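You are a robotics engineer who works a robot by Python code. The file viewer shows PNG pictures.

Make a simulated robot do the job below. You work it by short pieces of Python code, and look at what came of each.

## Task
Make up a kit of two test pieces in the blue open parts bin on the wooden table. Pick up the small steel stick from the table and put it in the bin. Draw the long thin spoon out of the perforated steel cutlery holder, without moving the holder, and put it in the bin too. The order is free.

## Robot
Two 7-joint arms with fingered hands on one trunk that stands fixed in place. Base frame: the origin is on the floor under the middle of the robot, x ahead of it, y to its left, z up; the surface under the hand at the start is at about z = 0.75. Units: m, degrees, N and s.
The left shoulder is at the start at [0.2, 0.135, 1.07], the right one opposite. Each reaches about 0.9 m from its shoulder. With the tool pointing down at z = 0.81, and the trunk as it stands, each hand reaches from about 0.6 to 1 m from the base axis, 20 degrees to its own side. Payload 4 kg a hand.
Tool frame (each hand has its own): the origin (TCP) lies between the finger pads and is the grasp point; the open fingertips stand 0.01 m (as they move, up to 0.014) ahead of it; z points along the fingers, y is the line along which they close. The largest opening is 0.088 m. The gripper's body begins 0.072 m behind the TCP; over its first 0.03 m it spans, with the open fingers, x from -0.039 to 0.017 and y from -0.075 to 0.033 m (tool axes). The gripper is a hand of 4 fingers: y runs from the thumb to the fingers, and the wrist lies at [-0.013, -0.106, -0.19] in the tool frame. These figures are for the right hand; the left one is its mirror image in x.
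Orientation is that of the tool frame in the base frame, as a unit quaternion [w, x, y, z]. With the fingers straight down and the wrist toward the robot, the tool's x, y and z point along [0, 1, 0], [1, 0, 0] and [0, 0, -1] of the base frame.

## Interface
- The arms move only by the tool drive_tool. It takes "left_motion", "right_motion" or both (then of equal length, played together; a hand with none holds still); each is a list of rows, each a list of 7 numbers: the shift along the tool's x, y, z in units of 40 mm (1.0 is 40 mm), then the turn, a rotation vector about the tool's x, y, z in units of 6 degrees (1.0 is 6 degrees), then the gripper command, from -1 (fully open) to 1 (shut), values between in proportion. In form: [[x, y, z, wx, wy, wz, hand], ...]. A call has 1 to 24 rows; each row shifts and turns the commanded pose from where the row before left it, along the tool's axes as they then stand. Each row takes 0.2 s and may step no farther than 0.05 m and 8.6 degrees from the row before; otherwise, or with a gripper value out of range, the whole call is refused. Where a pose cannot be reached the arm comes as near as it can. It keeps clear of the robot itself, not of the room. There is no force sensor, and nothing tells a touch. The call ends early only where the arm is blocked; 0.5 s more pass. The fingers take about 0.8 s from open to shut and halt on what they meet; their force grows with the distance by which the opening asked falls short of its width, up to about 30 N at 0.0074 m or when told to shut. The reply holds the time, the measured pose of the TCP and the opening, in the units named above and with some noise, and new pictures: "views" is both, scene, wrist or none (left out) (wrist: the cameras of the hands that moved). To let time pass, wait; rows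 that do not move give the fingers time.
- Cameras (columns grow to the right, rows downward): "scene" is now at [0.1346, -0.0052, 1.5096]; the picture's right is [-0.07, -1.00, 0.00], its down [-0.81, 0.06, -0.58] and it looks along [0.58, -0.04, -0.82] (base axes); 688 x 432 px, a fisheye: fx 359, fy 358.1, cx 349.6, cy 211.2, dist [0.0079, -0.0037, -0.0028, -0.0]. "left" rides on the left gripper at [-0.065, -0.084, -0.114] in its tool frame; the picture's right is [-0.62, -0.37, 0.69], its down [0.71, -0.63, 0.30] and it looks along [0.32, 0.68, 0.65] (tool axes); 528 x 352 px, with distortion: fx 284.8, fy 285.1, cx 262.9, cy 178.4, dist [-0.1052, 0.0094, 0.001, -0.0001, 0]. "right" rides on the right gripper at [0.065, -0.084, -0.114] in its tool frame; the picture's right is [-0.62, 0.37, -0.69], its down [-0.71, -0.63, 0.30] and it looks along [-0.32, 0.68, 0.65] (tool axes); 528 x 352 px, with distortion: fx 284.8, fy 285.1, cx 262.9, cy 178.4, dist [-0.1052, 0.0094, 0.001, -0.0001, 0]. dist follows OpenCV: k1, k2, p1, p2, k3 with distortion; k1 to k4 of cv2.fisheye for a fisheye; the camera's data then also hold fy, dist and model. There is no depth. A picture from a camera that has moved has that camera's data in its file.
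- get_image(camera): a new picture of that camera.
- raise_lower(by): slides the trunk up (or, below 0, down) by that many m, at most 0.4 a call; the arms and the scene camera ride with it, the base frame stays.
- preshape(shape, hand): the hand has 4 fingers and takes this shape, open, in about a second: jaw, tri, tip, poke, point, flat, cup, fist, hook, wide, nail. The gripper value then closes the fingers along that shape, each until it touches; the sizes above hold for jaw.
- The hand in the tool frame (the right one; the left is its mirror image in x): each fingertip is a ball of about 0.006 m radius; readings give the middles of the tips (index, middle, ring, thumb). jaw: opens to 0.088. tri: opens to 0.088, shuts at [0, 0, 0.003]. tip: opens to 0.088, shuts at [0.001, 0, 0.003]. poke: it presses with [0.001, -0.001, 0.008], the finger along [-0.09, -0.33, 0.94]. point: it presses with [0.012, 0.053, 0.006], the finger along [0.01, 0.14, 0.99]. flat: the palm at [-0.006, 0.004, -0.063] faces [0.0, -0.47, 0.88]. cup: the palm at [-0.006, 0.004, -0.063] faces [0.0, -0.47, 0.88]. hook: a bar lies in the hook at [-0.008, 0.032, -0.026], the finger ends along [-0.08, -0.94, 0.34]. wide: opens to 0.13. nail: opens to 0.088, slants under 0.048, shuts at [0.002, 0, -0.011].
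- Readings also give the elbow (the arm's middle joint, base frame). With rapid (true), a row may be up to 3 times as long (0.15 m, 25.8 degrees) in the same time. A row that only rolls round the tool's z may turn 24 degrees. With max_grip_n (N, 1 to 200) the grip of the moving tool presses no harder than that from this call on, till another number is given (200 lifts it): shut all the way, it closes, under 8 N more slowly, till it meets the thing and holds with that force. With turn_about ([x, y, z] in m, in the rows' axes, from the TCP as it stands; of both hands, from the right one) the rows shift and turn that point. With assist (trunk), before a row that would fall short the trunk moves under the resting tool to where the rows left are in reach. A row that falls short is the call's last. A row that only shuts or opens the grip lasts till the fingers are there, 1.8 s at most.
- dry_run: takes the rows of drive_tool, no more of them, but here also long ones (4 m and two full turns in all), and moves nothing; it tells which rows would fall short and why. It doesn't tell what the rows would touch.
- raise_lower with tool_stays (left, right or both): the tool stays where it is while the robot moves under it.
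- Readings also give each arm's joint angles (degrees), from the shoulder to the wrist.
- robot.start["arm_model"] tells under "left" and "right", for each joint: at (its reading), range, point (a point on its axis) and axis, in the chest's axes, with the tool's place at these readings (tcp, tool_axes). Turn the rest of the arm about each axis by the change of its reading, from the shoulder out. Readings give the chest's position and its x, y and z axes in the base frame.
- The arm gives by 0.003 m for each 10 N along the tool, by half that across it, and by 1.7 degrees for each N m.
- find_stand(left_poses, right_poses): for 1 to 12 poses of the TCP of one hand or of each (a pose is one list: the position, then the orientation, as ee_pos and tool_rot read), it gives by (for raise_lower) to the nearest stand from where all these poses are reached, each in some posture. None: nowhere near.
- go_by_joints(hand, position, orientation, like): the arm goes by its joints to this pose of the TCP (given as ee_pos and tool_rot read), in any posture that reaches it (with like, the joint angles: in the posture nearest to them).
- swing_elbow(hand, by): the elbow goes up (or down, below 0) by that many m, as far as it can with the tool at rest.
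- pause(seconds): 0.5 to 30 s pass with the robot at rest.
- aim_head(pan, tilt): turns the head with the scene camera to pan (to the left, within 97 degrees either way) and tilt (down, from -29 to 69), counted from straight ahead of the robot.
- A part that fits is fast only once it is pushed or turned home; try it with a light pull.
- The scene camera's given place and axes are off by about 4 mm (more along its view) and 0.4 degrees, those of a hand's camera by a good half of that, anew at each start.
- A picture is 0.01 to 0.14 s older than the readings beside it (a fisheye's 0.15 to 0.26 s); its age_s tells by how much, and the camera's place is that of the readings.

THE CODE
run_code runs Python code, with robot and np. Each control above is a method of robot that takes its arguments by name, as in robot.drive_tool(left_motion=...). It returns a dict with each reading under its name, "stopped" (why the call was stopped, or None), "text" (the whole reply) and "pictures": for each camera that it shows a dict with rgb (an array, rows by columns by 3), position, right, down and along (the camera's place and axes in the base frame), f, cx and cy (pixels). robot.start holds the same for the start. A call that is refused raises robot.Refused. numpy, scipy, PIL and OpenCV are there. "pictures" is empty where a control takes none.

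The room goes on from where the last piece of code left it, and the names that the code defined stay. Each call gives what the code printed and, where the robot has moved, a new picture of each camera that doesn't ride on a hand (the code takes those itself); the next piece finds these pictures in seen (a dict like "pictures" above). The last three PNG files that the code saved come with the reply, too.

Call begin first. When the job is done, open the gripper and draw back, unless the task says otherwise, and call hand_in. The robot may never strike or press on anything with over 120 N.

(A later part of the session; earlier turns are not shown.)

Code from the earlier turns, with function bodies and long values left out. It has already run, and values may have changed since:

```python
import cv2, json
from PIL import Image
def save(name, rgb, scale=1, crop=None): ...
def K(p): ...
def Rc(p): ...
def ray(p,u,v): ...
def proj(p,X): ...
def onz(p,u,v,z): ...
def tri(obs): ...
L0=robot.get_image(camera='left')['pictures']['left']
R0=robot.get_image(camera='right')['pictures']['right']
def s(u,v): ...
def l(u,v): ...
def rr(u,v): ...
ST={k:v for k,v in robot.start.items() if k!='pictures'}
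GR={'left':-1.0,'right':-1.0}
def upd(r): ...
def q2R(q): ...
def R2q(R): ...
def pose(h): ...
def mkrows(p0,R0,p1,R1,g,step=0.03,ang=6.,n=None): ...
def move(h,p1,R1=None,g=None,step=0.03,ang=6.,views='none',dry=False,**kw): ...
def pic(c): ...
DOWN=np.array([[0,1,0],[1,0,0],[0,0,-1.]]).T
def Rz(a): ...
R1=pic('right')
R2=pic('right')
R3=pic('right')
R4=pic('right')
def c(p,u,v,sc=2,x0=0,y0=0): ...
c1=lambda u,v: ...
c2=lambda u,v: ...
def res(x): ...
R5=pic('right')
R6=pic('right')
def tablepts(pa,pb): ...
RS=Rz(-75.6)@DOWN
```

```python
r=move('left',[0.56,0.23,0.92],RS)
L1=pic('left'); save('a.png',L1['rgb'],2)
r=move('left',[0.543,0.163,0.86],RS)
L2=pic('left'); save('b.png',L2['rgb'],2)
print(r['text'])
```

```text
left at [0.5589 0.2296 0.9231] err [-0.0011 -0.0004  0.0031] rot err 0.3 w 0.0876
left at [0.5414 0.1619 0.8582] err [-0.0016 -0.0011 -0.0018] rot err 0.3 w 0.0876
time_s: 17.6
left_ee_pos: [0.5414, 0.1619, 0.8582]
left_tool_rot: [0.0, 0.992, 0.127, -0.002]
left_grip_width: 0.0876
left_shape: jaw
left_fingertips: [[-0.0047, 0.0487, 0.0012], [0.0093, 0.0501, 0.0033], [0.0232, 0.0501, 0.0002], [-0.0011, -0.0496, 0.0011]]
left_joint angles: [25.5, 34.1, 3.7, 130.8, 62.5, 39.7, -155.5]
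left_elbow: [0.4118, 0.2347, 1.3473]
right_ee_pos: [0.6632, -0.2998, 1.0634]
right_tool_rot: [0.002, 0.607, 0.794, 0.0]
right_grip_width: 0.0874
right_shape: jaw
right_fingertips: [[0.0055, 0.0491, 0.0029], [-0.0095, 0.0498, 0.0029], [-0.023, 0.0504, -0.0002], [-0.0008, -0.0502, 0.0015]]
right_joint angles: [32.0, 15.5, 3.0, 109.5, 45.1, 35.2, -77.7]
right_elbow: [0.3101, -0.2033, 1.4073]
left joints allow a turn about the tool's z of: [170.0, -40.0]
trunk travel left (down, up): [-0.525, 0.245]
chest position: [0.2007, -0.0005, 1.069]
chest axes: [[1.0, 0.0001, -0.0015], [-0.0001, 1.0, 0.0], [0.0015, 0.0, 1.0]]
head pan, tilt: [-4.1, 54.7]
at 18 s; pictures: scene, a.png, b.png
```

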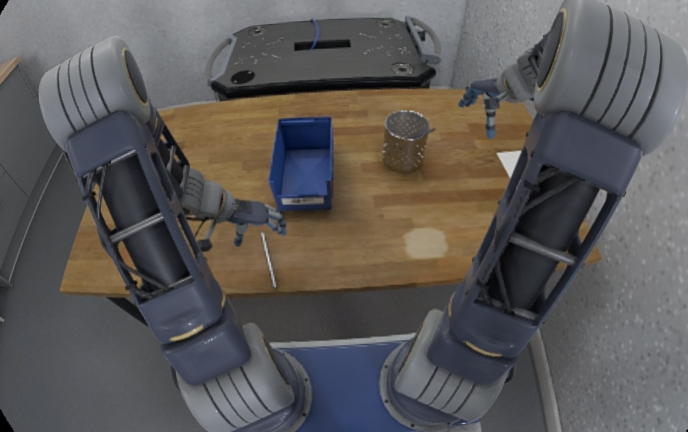

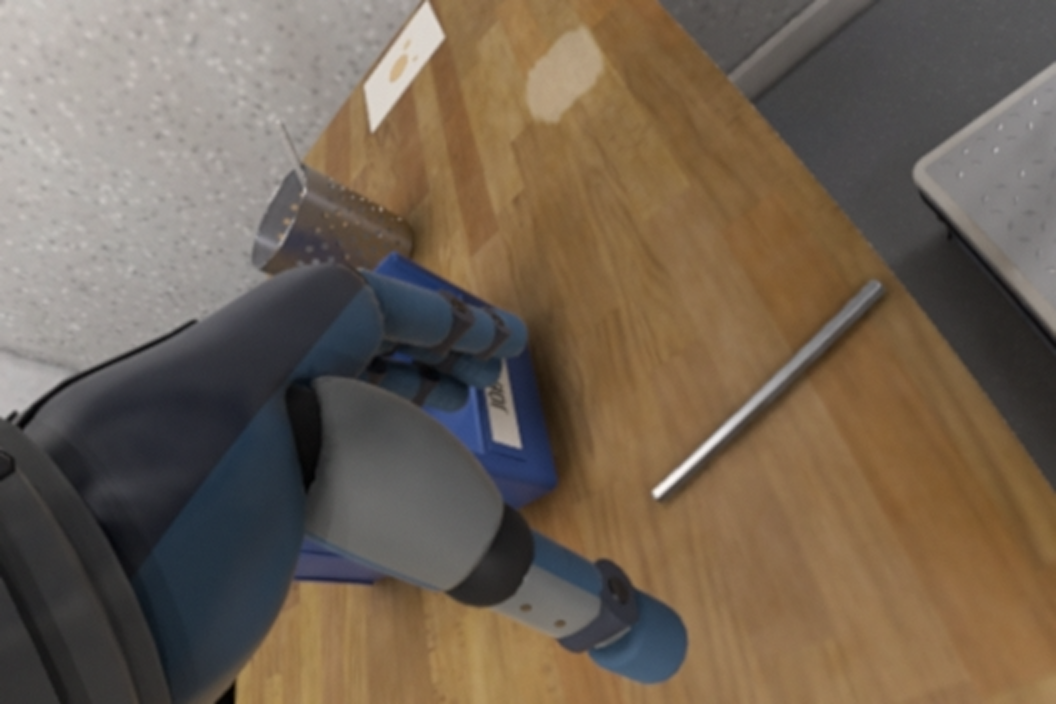

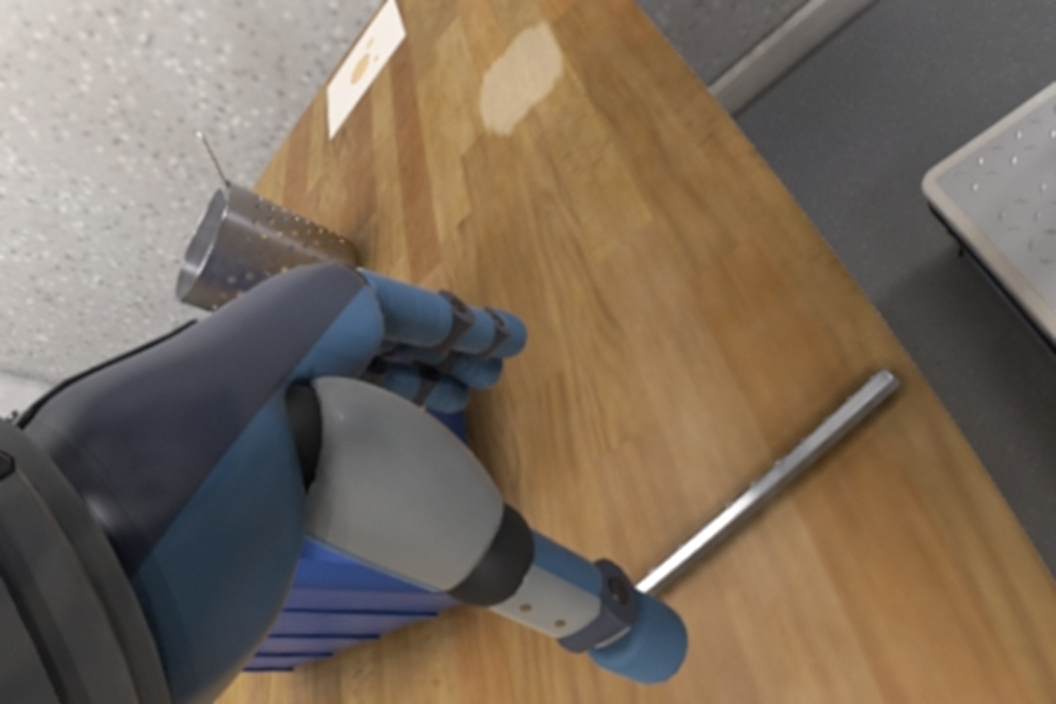

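```python
print('far',tri([c(L1,657,496),l(937,457)]), tri([c(L1,657,496),l(937,457),s(129,570)]))
print('near',tri([c(L1,878,287),c(L2,890,378)]), tri([c(L1,878,287),c(L2,890,378),s(181,790)]))
for z in (0.754,):
    print(onz(*c(L1,657,496),z),onz(*c(L1,878,287),z),onz(*c(L2,890,378),z),onz(*c(L2,645,589),z))
for a,b in [(L0,L1),(L1,L2)]:
    P=tablepts(a,b); print(len(P), np.median(P,0) if len(P) else None, P[:,2].std() if len(P) else None)
    m=np.linalg.norm(P[:,:2]-[0.54,0.16],axis=1)<0.15; print(m.sum(),np.median(P[m],0),P[m,2].std())
save('a.png',L2['rgb'],6,(310,170,470,310))
r=upd(robot.preshape(shape='nail',hand='left')); print(r['left_fingertips'],r['left_grip_width'],r['left_ee_pos'])
```

```text
far (array([0.616 , 0.1862, 0.755 ]), [0.0004, 0.0004]) (array([0.6181, 0.1845, 0.7518]), [0.0006, 0.0022, 0.0026])
near (array([0.4653, 0.1444, 0.7479]), [0.0008, 0.0008]) (array([0.4661, 0.1449, 0.7503]), [0.0018, 0.0001, 0.0018])
[0.6168 0.186  0.754 ] [0.4648 0.148  0.754 ] [0.4658 0.1463 0.754 ] [0.5882 0.1771 0.754 ]
50 [0.6391 0.1994 0.7498] 0.0026230037154643202
38 [0.6121 0.1877 0.7497] 0.00295977164925815
228 [ 0.5937 -0.1107  0.7535] 0.006962475764956969
56 [0.5847 0.0838 0.7517] 0.005428108208172903
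[[-0.0008, 0.0485, 0.0011], [0.0073, -0.0035, -0.0385], [0.0211, -0.0059, -0.0426], [-0.0011, -0.0496, 0.0011]] 0.0876 [0.5409, 0.1624, 0.8585]
at 19 s; pictures: scene, a.png
```

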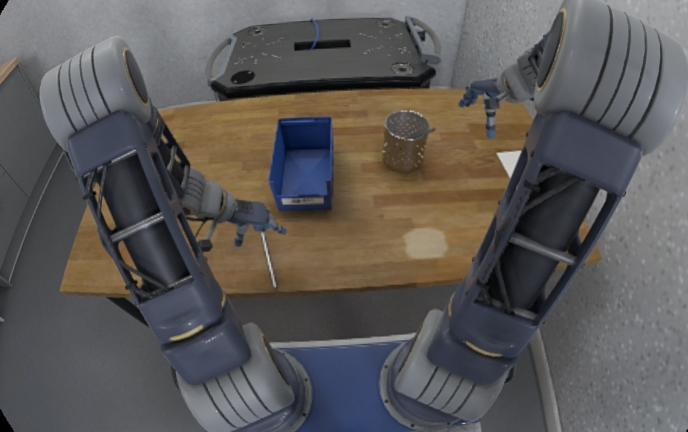

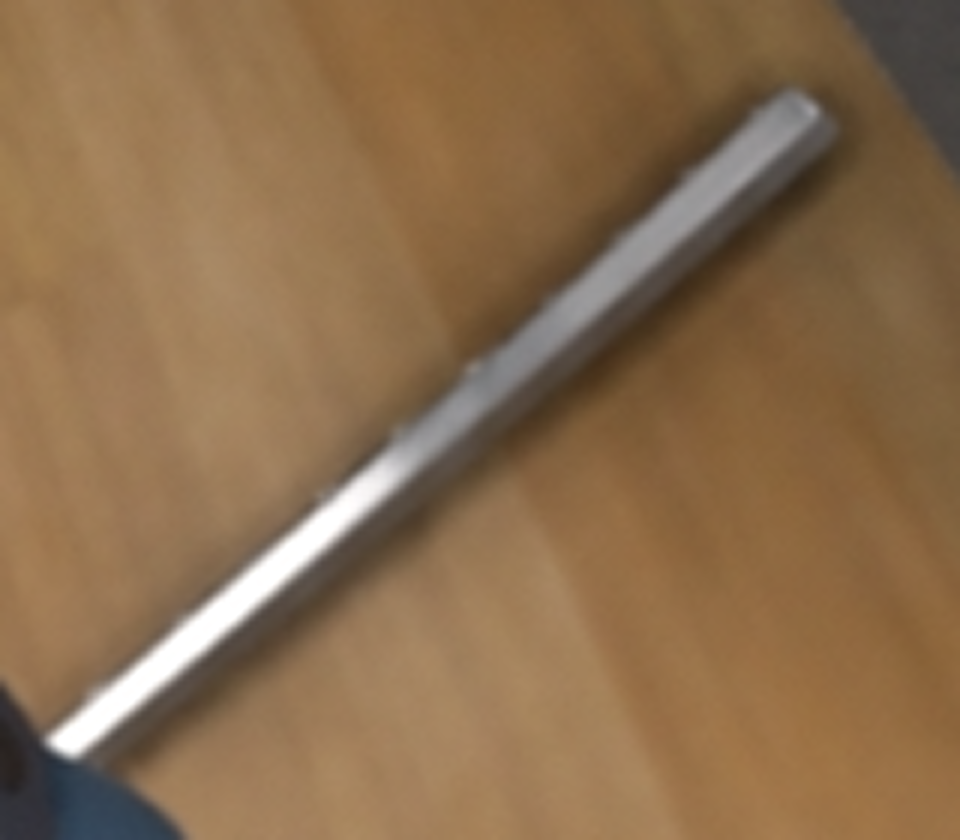

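```python
def grip(h,g,n=1,**kw):
    GR[h]=g
    r=upd(robot.drive_tool(**{h+'_motion':[[0,0,0,0,0,0,g]]*n},views='none',**kw))
    print(h,'g',round(g,3),'w',r[h+'_grip_width'],r[h+'_fingertips'],r[h+'_ee_pos'])
    return r
gw=lambda w:1-2*w/0.088
for w in (0.03,0.019,0.008,0.019):
    grip('left',gw(w),3)
L3=pic('left'); save('a.png',L3['rgb'],2)
```

```text
left g 0.318 w 0.0298 [[-0.0012, 0.0211, -0.0107], [0.0066, -0.0031, -0.0404], [0.0207, -0.0052, -0.0461], [-0.0015, -0.0207, -0.0117]] [0.5408, 0.1624, 0.8584]
left g 0.568 w 0.0191 [[-0.0018, 0.016, -0.0107], [0.007, -0.0026, -0.0392], [0.0211, -0.0063, -0.0476], [-0.0017, -0.0162, -0.01]] [0.5408, 0.1624, 0.8584]
left g 0.818 w 0.0066 [[-0.0035, 0.0095, -0.0097], [0.0065, -0.0029, -0.0398], [0.0216, -0.0067, -0.0458], [-0.0013, -0.0106, -0.0109]] [0.5409, 0.1624, 0.8585]
left g 0.568 w 0.0177 [[-0.0023, 0.0146, -0.0099], [0.0065, -0.0029, -0.0398], [0.0216, -0.0067, -0.0458], [-0.0025, -0.016, -0.0107]] [0.5408, 0.1624, 0.8584]
at 24 s; pictures: scene, a.png
```

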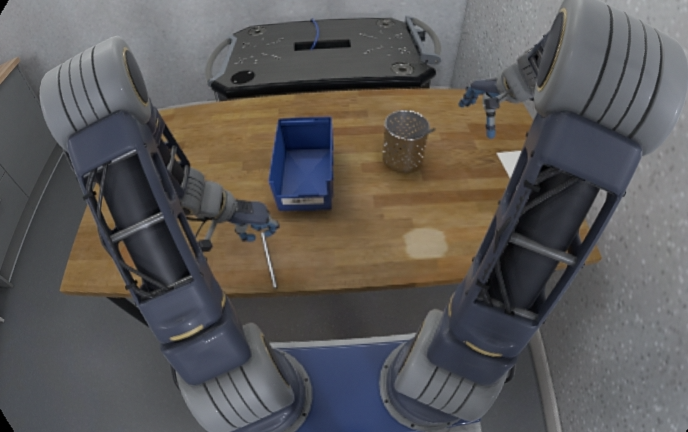

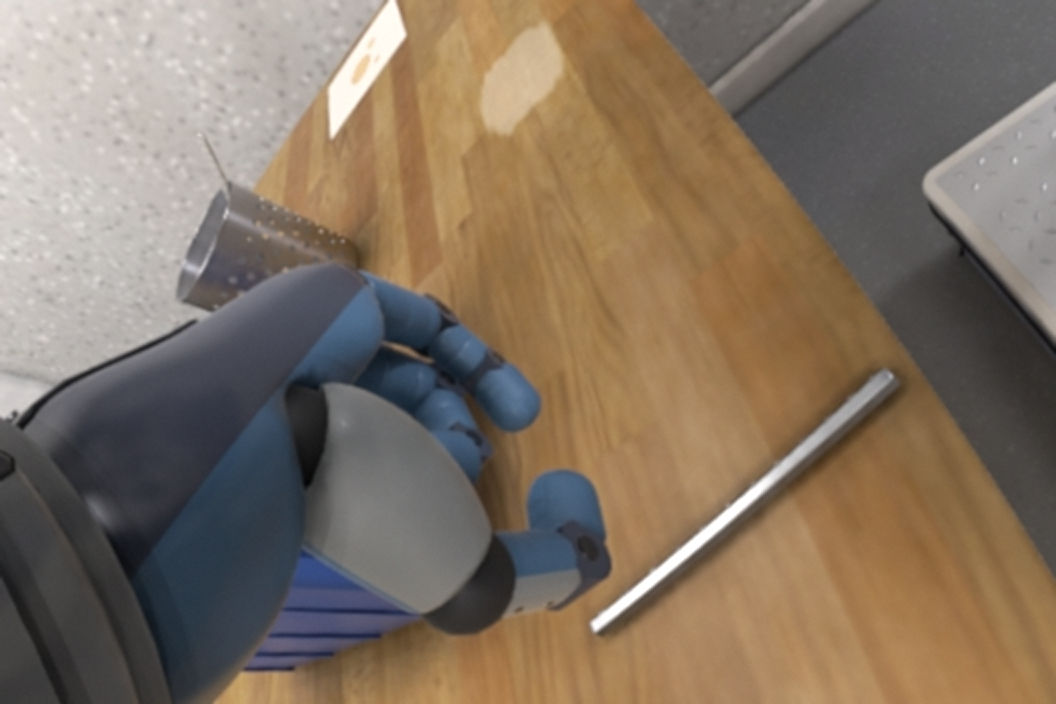

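```python
def tips(h):
    p,R=pose(h); return p+np.array(ST[h+'_fingertips'])@R.T
def overlay(name,p,pts,sc=4,crop=None,lines=(),rad=3):
    im=np.asarray(p['rgb']).astype(np.uint8); x0=y0=0
    if crop: x0,y0,x1,y1=crop; im=im[y0:y1,x0:x1]
    im=cv2.resize(im,None,fx=sc,fy=sc,interpolation=cv2.INTER_CUBIC)
    f=lambda uv:(int(round((uv[0]-x0+.5)*sc-.5)),int(round((uv[1]-y0+.5)*sc-.5)))
    if len(pts):
        for uv in proj(p,pts): cv2.circle(im,f(uv),rad,(255,0,0),-1)
    for a,b in lines:
        uv=proj(p,np.linspace(a,b,12))
        for i in range(11): cv2.line(im,f(uv[i]),f(uv[i+1]),(0,255,0),1)
    Image.fromarray(im).save(name)
A=onz(*c(L3,597,628),0.754); B=onz(*c(L3,890,378),0.754); print(A,B,(A+B)/2,np.degrees(np.arctan2(*(A-B)[[1,0]])),np.linalg.norm(A-B))
print(tri([c(L1,657,496),c(L3,597,628),l(937,457)]))
SC=(A+B)/2
RS=Rz(14.6-90)@DOWN
tgt=SC-RS@np.array([-0.002,0,0]); tgt[2]=0.80
move('left',tgt,RS,step=0.02)
tgt[2]=0.768
move('left',tgt,RS,step=0.01)
L4=pic('left'); print(tips('left'))
overlay('a.png',L4,tips('left')[[0,3]],4,(170,80,450,330),[(A,B)])
```

```text
[0.6183 0.1847 0.754 ] [0.4662 0.1463 0.754 ] [0.5423 0.1655 0.754 ] 14.17109882518684 0.15684250329830934
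(array([0.6156, 0.1861, 0.7567]), [0.0009, 0.0009, 0.0004])
left at [0.5445 0.1657 0.7971] err [ 0.0003 -0.0003 -0.0029] rot err 0.3 w 0.0177
left at [0.5477 0.1675 0.7685] err [0.0035 0.0015 0.0005] rot err 0.4 w 0.0177
[[0.5491 0.1528 0.7785]
 [0.553  0.1721 0.8083]
 [0.5666 0.1795 0.8144]
 [0.5412 0.1824 0.7791]]
at 26 s; pictures: scene, a.png
```

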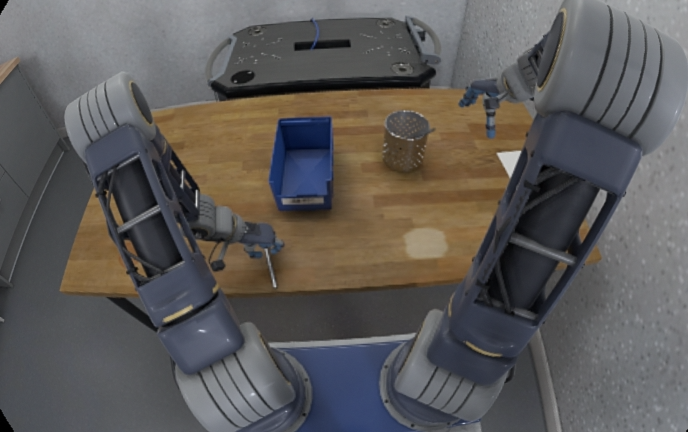

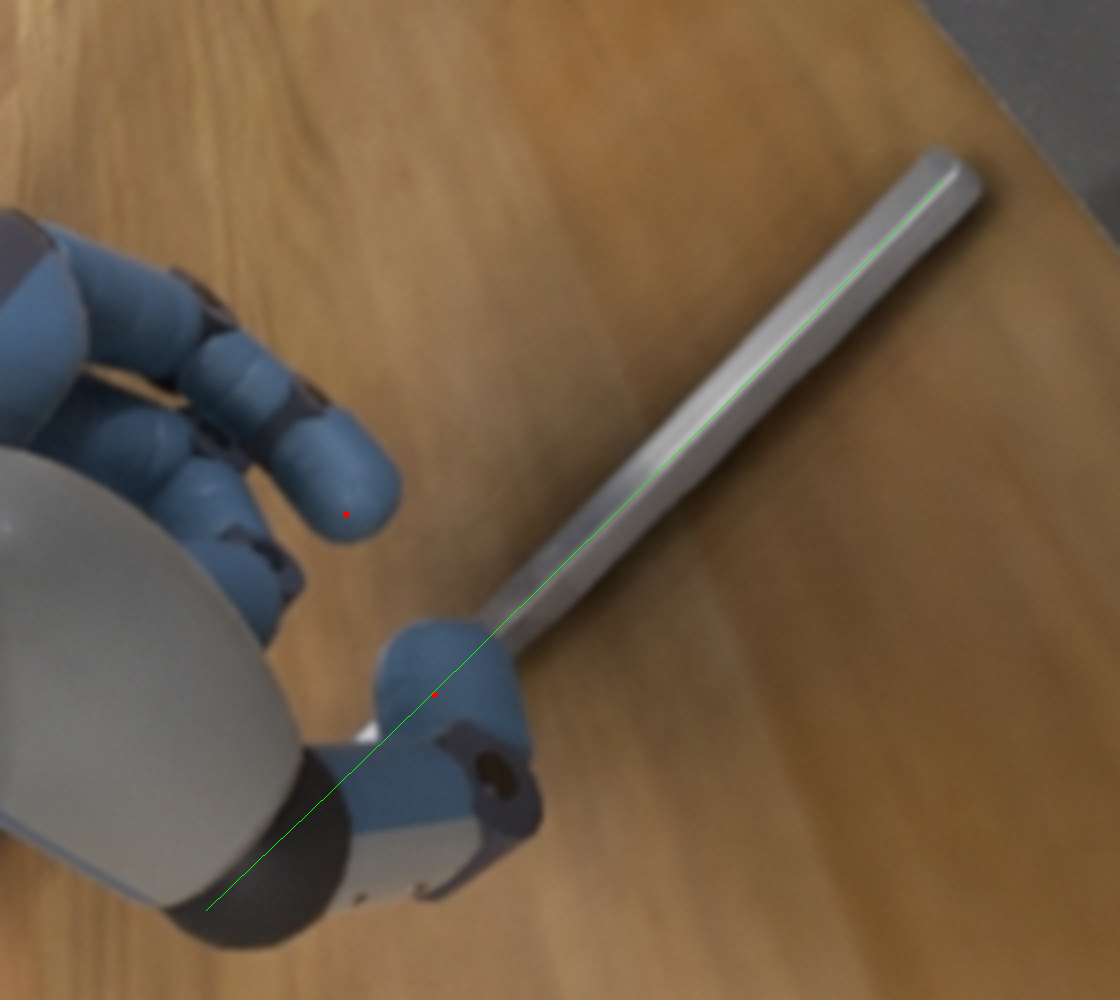

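```python
def shift(h,d,n=1,g=None,**kw):
    p,R=pose(h)
    if g is None: g=GR[h]
    GR[h]=g
    dd=R.T@np.array(d,float)/n/0.04
    r=upd(robot.drive_tool(**{h+'_motion':[[float(dd[0]),float(dd[1]),float(dd[2]),0,0,0,g]]*n},views='none',**kw))
    print(h,'at',r[h+'_ee_pos'],r[h+'_tool_rot'],'w',r[h+'_grip_width'])
    return r
shift('left',[-0.002,-0.0005,-0.0175],4)
print(tips('left')[[0,3]])
L5=pic('left')
overlay('a.png',L5,tips('left')[[0,3]],4,(170,80,450,330),[(A,B)])
```

```text
left at [0.5436, 0.1682, 0.7535] [0.001, 0.992, 0.126, 0.003] w 0.0177
[[0.545  0.1535 0.7634]
 [0.5371 0.1831 0.7641]]
at 28 s; pictures: scene, a.png
```

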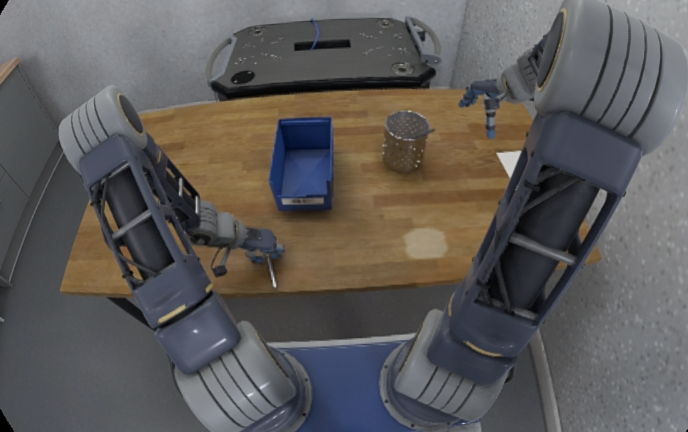

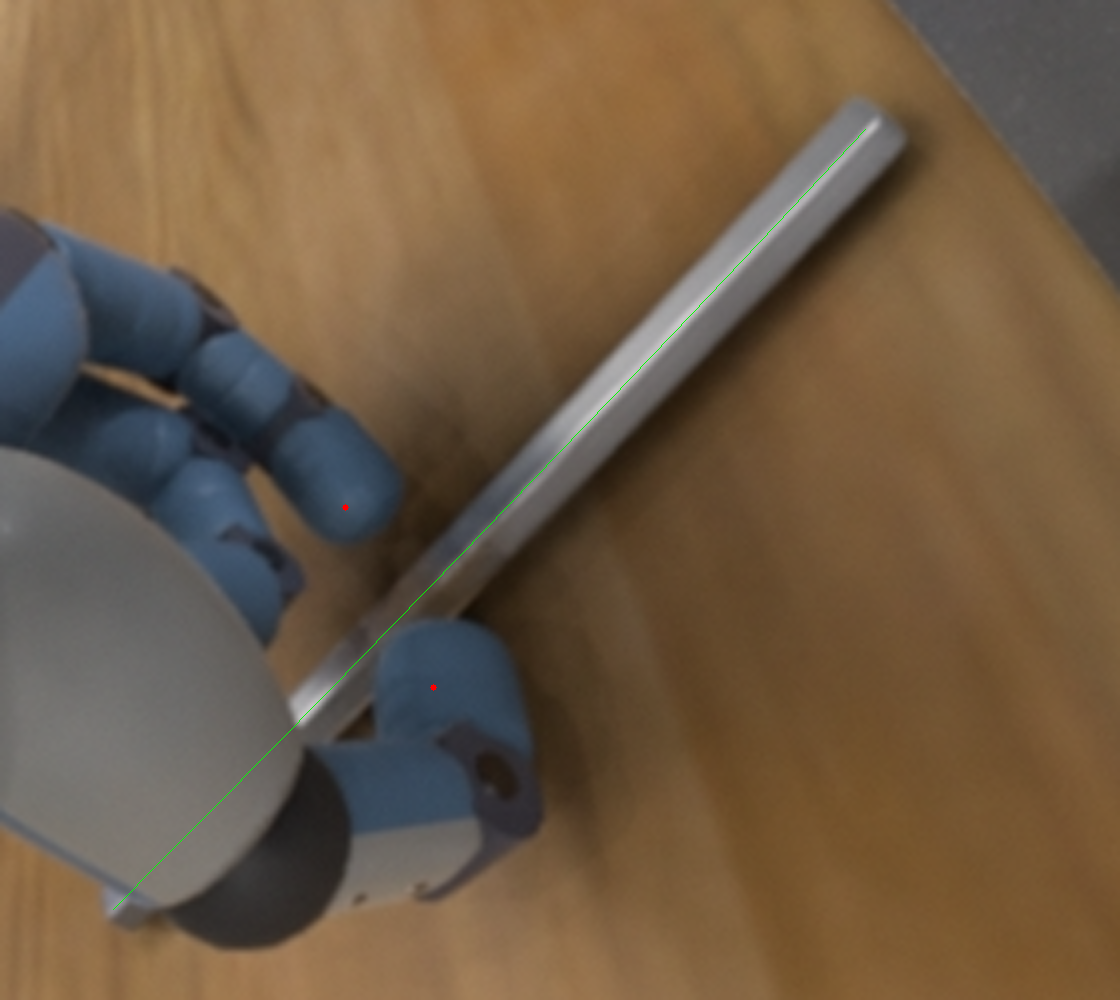

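```python
shift('left',[0.001,-0.0012,-0.005],2); print(ST['left_fingertips'])
shift('left',[0,0,-0.002],1); print(ST['left_fingertips'])
shift('left',[0,0,-0.002],1); print(ST['left_fingertips'])
print(tips('left')[[0,3]])
L6=pic('left')
overlay('a.png',L6,tips('left')[[0,3]],4,(170,80,450,330),[(A,B)])
```

```text
left at [0.5452, 0.1669, 0.7479] [0.001, 0.992, 0.126, 0.003] w 0.0177
[[-0.0023, 0.0146, -0.0099], [0.0065, -0.0029, -0.0398], [0.0216, -0.0067, -0.0458], [-0.0025, -0.016, -0.0107]]
left at [0.5451, 0.1664, 0.7466] [0.002, 0.992, 0.126, 0.003] w 0.018
[[-0.0023, 0.0146, -0.0099], [0.0065, -0.0029, -0.0398], [0.0216, -0.0067, -0.0458], [-0.0025, -0.016, -0.0107]]
left at [0.5452, 0.1653, 0.7459] [0.002, 0.992, 0.126, 0.003] w 0.019
[[-0.0024, 0.0154, -0.0109], [0.0065, -0.0029, -0.0398], [0.0216, -0.0067, -0.0458], [-0.0025, -0.016, -0.0107]]
[[0.5467 0.1498 0.7569]
 [0.5387 0.1802 0.7565]]
at 30 s; pictures: scene, a.png
```

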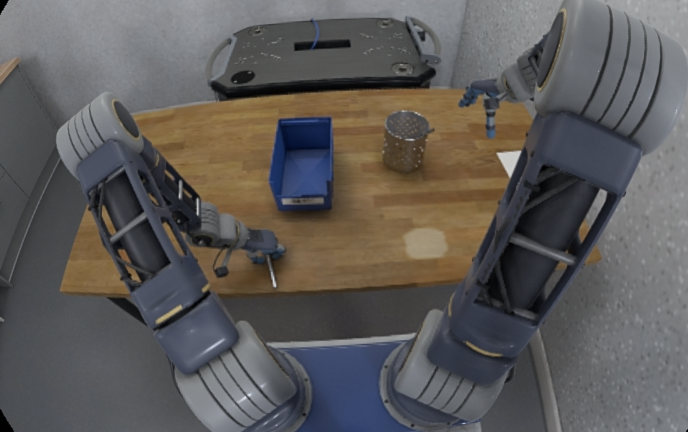

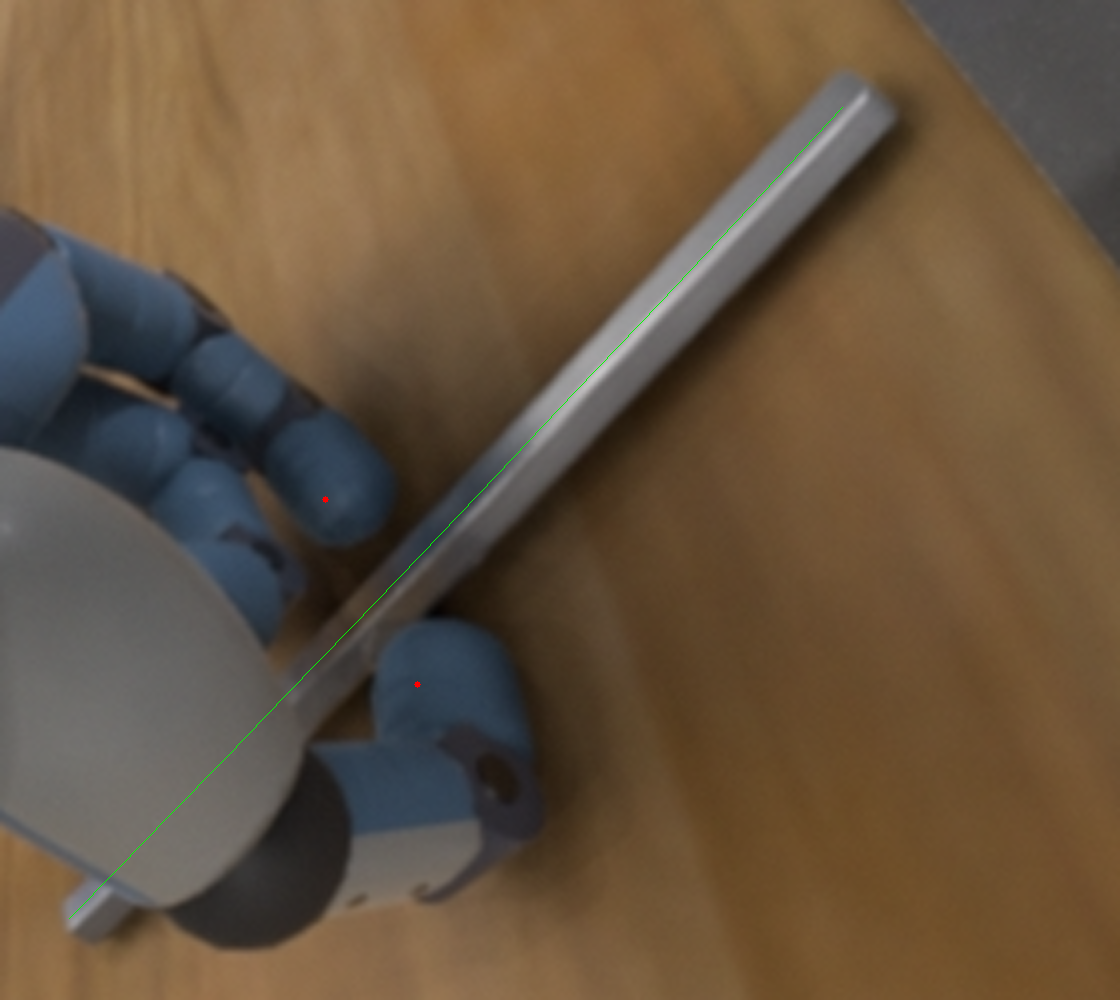

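```python
grip('left',1.0,1,max_grip_n=5)
grip('left',1.0,2)
L7=pic('left'); overlay('a.png',L7,tips('left')[[0,3]],3,(170,60,450,340),[(A,B)])
shift('left',[0,0,0.024],3); print(ST['left_fingertips'])
L8=pic('left'); overlay('b.png',L8,tips('left')[[0,3]],3,(170,60,450,340),[(A,B)])
```

```text
left g 1.0 w 0.0106 [[-0.0028, 0.0091, -0.0107], [0.0065, -0.0029, -0.0398], [0.0216, -0.0067, -0.0458], [-0.0029, -0.0115, -0.0111]] [0.5454, 0.1651, 0.7456]
left g 1.0 w 0.006 [[-0.0029, 0.0062, -0.0104], [0.0071, -0.0027, -0.0448], [0.0207, -0.0063, -0.0497], [-0.0018, -0.0117, -0.0122]] [0.5445, 0.1663, 0.7452]
left at [0.5454, 0.1679, 0.7695] [0.001, 0.992, 0.126, 0.002] w 0.0021
[[-0.0049, 0.005, -0.0095], [0.0066, -0.001, -0.0477], [0.0208, -0.0044, -0.0538], [-0.0016, -0.0116, -0.0111]]
at 32 s; pictures: scene, a.png, b.png
```

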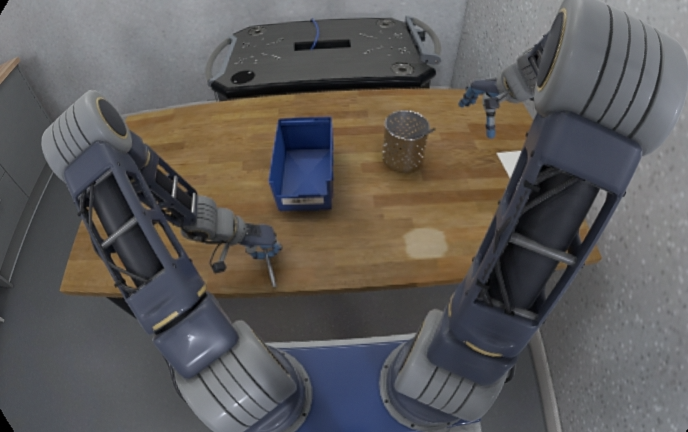

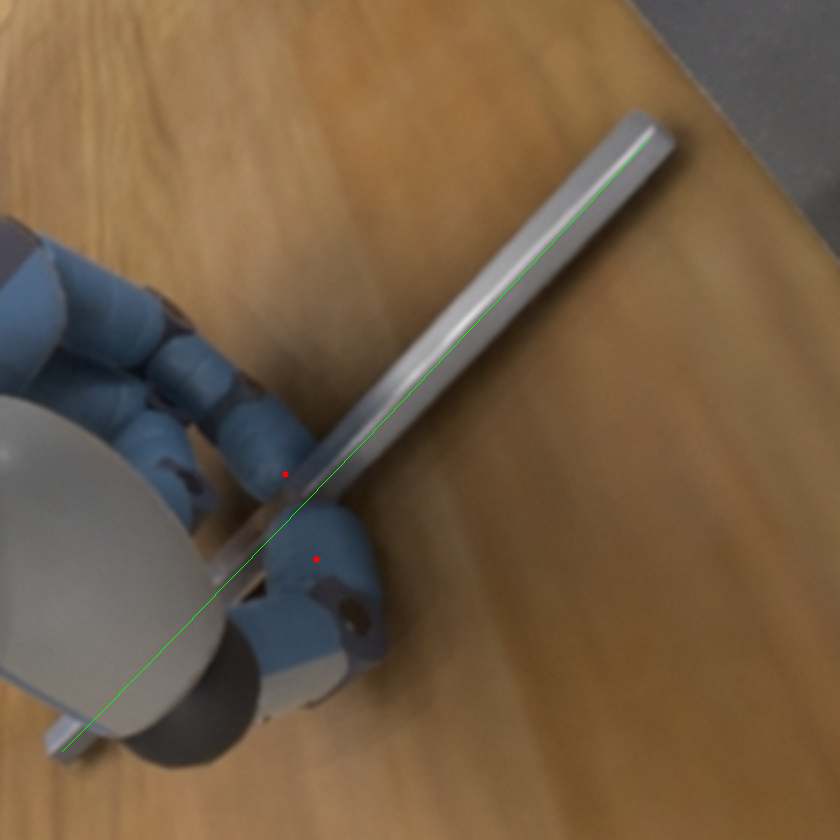

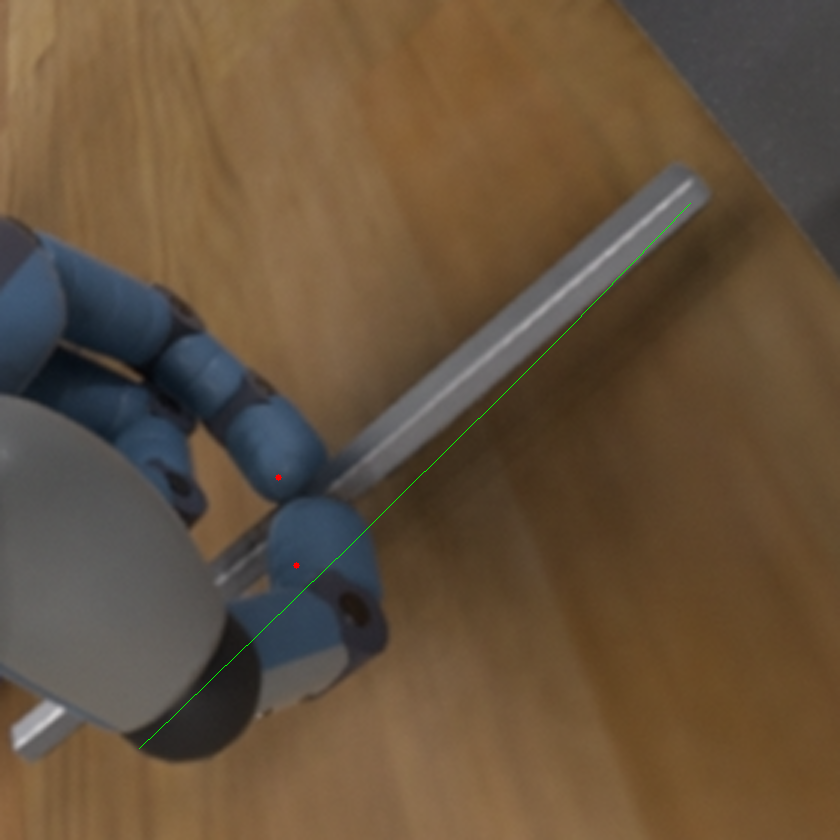

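```python
r=upd(robot.pause(seconds=2)); print(r['left_grip_width'],r['left_fingertips'])
L9=pic('left'); overlay('a.png',L9,tips('left')[[0,3]],3,(170,60,450,340),[(A,B)])
overlay('b.png',L9,tips('left')[[0,3]],10,(230,180,320,270))
S1=pic('scene'); save('c.png',S1['rgb'],10,(230,210,310,300))
```

```text
0.0022 [[-0.0033, 0.0051, -0.0097], [0.0066, -0.001, -0.0477], [0.0208, -0.0044, -0.0538], [-0.0016, -0.0116, -0.0111]]
at 34 s; pictures: scene, a.png, b.png, c.png
```

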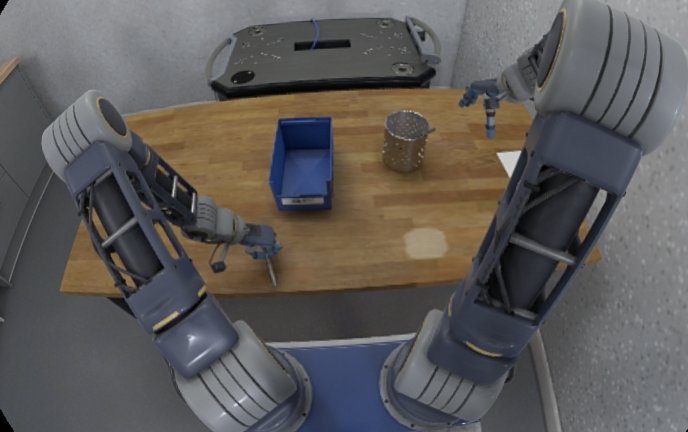

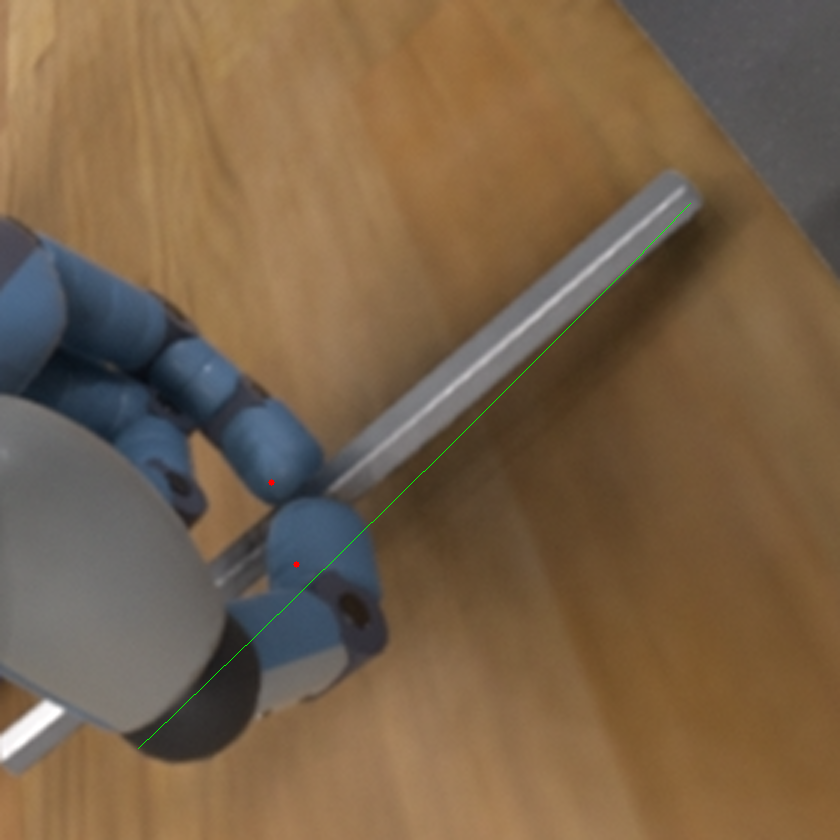

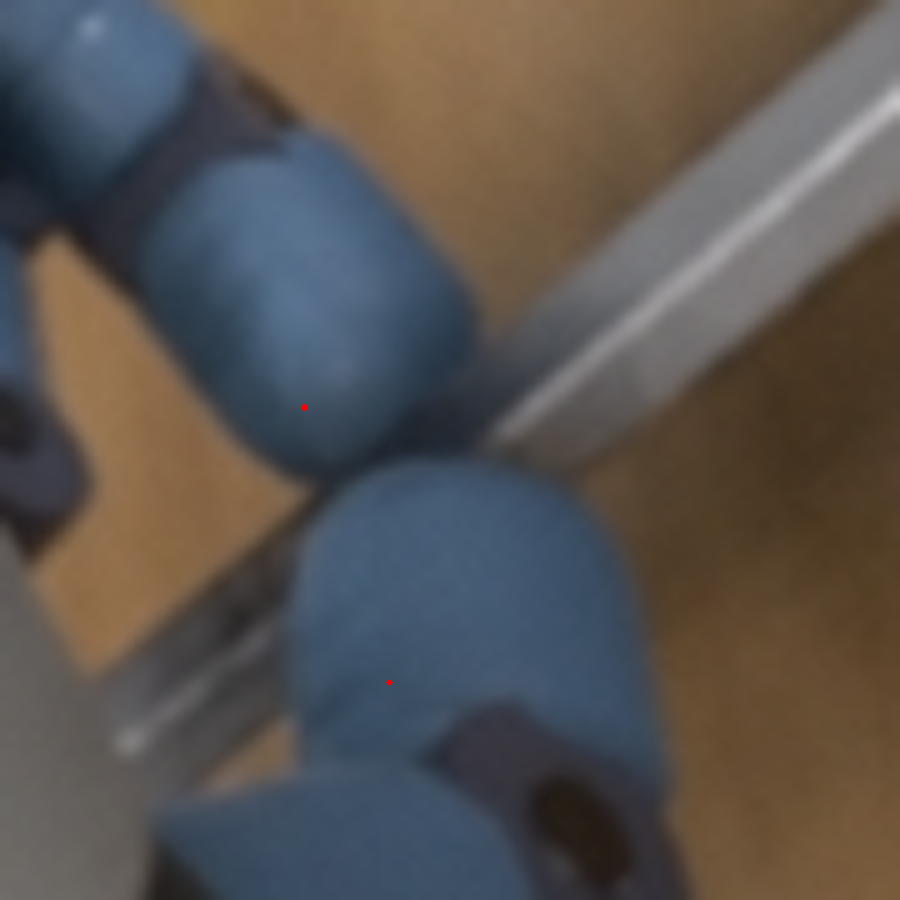

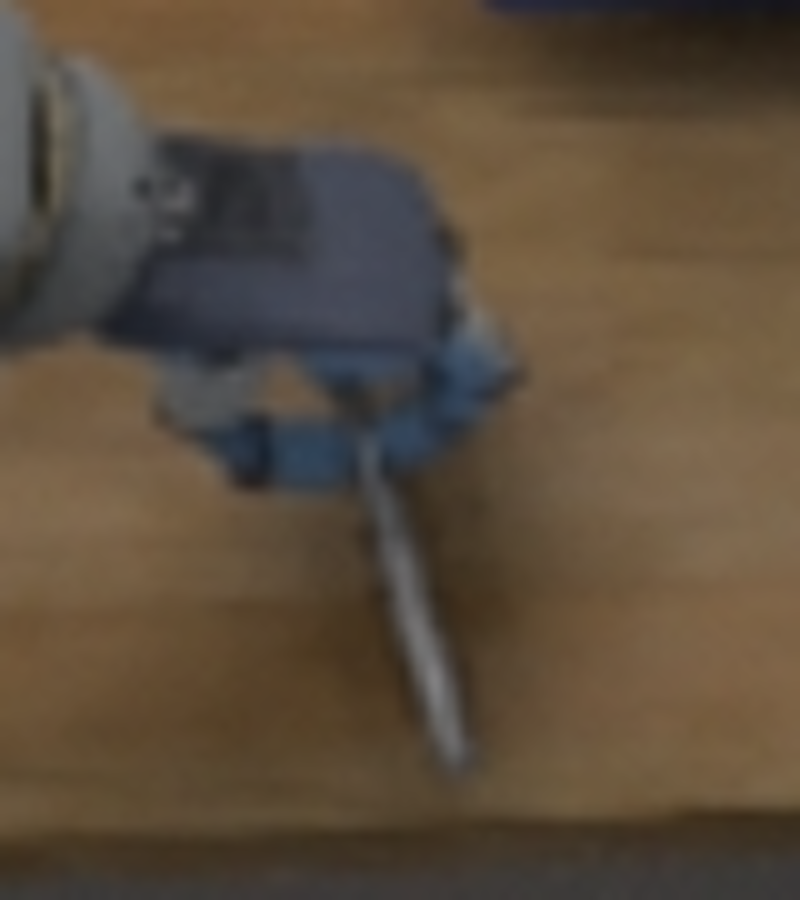

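```python
c7=lambda u,v:c(L7,u,v,3,170,60)
A7=onz(*c7(56,748),0.754);B7=onz(*c7(657,128),0.754); ax=(A7-B7)/np.linalg.norm(A7-B7)
print(A7,B7,np.linalg.norm(A7-B7))
for nm,uv in (('index',(278,462)),('thumb',(320,548))):
    X=onz(*c7(*uv),0.757); print(nm,X,'along',(X-(A7+B7)/2)@ax)
shift('left',[0,0,-0.021],5); print(ST['left_fingertips'])
grip('left',gw(0.019),3)
shift('left',[0,0,0.008],2)
L10=pic('left'); overlay('a.png',L10,tips('left')[[0,3]],3,(170,60,450,340),[(A,B)])
```

```text
[0.6204 0.1835 0.754 ] [0.4646 0.1456 0.754 ] 0.16037691671871288
index [0.5431 0.1576 0.757 ] along -0.0010941788897006522
thumb [0.5387 0.1758 0.757 ] along -0.0010530993707522124
left at [0.545, 0.1648, 0.7475] [0.001, 0.992, 0.126, 0.001] w 0.0025
[[-0.0033, 0.0051, -0.0097], [0.0066, -0.001, -0.0477], [0.0208, -0.0044, -0.0538], [-0.0016, -0.0116, -0.0111]]
left g 0.568 w 0.0197 [[-0.0023, 0.0154, -0.0101], [0.007, -0.0029, -0.0408], [0.0212, -0.0051, -0.0477], [-0.0032, -0.0161, -0.0114]] [0.5449, 0.165, 0.7455]
left at [0.5459, 0.1645, 0.7538] [0.001, 0.992, 0.127, 0.001] w 0.0196
at 38 s; pictures: scene, a.png
```

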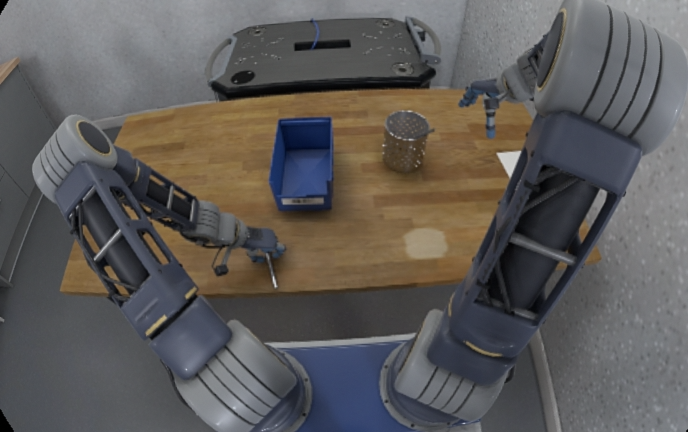

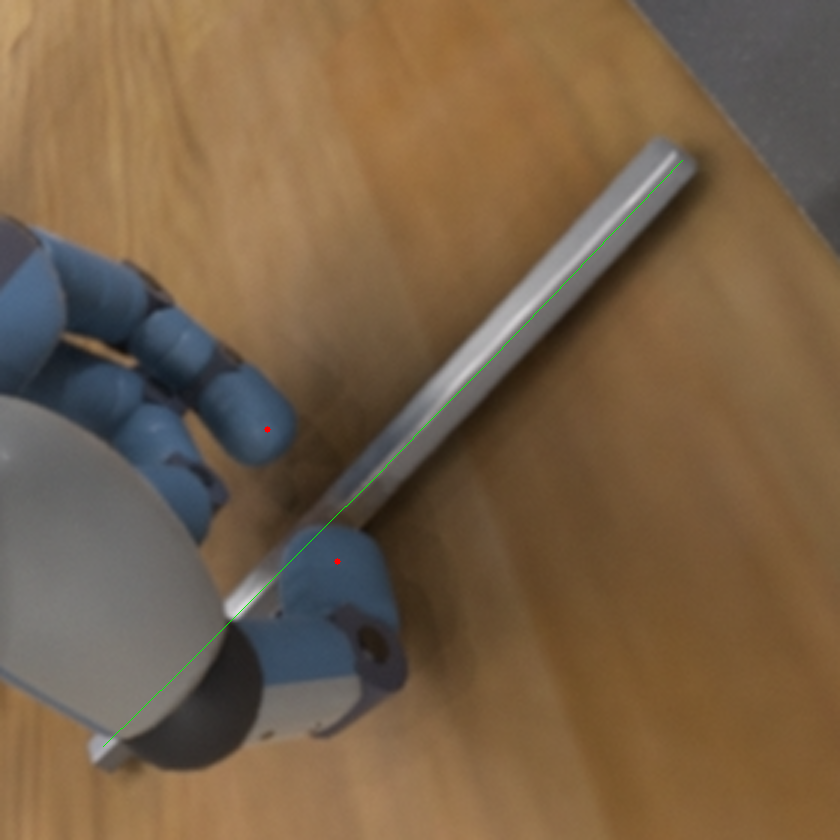

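```python
print(ST['left_joint angles'],ST['left_elbow'])
shift('left',-0.0028*ax+np.array([0,0.001,-0.005]),2)
shift('left',[0,0,-0.0055],2); print(ST['left_fingertips'])
grip('left',1.0,1,max_grip_n=5)
grip('left',1.0,4)
L11=pic('left'); overlay('a.png',L11,tips('left')[[0,3]],3,(150,60,450,340))
shift('left',[0,0,0.024],4); print(ST['left_fingertips'])
L12=pic('left'); overlay('b.png',L12,tips('left')[[0,3]],3,(150,60,450,340))
r=upd(robot.pause(seconds=4)); print(r['left_grip_width'],r['left_fingertips'])
L13=pic('left'); overlay('c.png',L13,tips('left')[[0,3]],3,(150,60,450,340))
```

```text
[46.0, 56.5, 26.6, 125.7, 53.8, 17.4, -157.8] [0.4324, 0.3522, 1.2392]
left at [0.5439, 0.1663, 0.7507] [0.001, 0.992, 0.126, 0.002] w 0.0196
left at [0.5427, 0.166, 0.7451] [0.001, 0.992, 0.127, 0.002] w 0.0201
[[-0.0023, 0.0165, -0.0107], [0.007, -0.0029, -0.0408], [0.0212, -0.0051, -0.0477], [-0.0032, -0.0161, -0.0114]]
left g 1.0 w 0.011 [[-0.0028, 0.0088, -0.0111], [0.007, -0.0029, -0.0408], [0.0212, -0.0051, -0.0477], [-0.0025, -0.012, -0.0112]] [0.5424, 0.166, 0.7449]
left g 1.0 w 0.0053 [[-0.0029, 0.0054, -0.0109], [0.0066, -0.0038, -0.0473], [0.0217, -0.0067, -0.0526], [-0.0023, -0.0118, -0.0119]] [0.5428, 0.1662, 0.7447]
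left at [0.5434, 0.1666, 0.7669] [0.001, 0.992, 0.127, 0.002] w 0.0022
[[-0.0031, 0.0062, -0.0101], [0.0068, -0.0011, -0.0485], [0.0204, -0.0037, -0.0538], [-0.0023, -0.01, -0.0121]]
0.0017 [[-0.0026, 0.0044, -0.01], [0.0068, -0.0011, -0.0485], [0.0204, -0.0037, -0.0538], [-0.0021, -0.0096, -0.0116]]
at 46 s; pictures: scene, a.png, b.png, c.png
```

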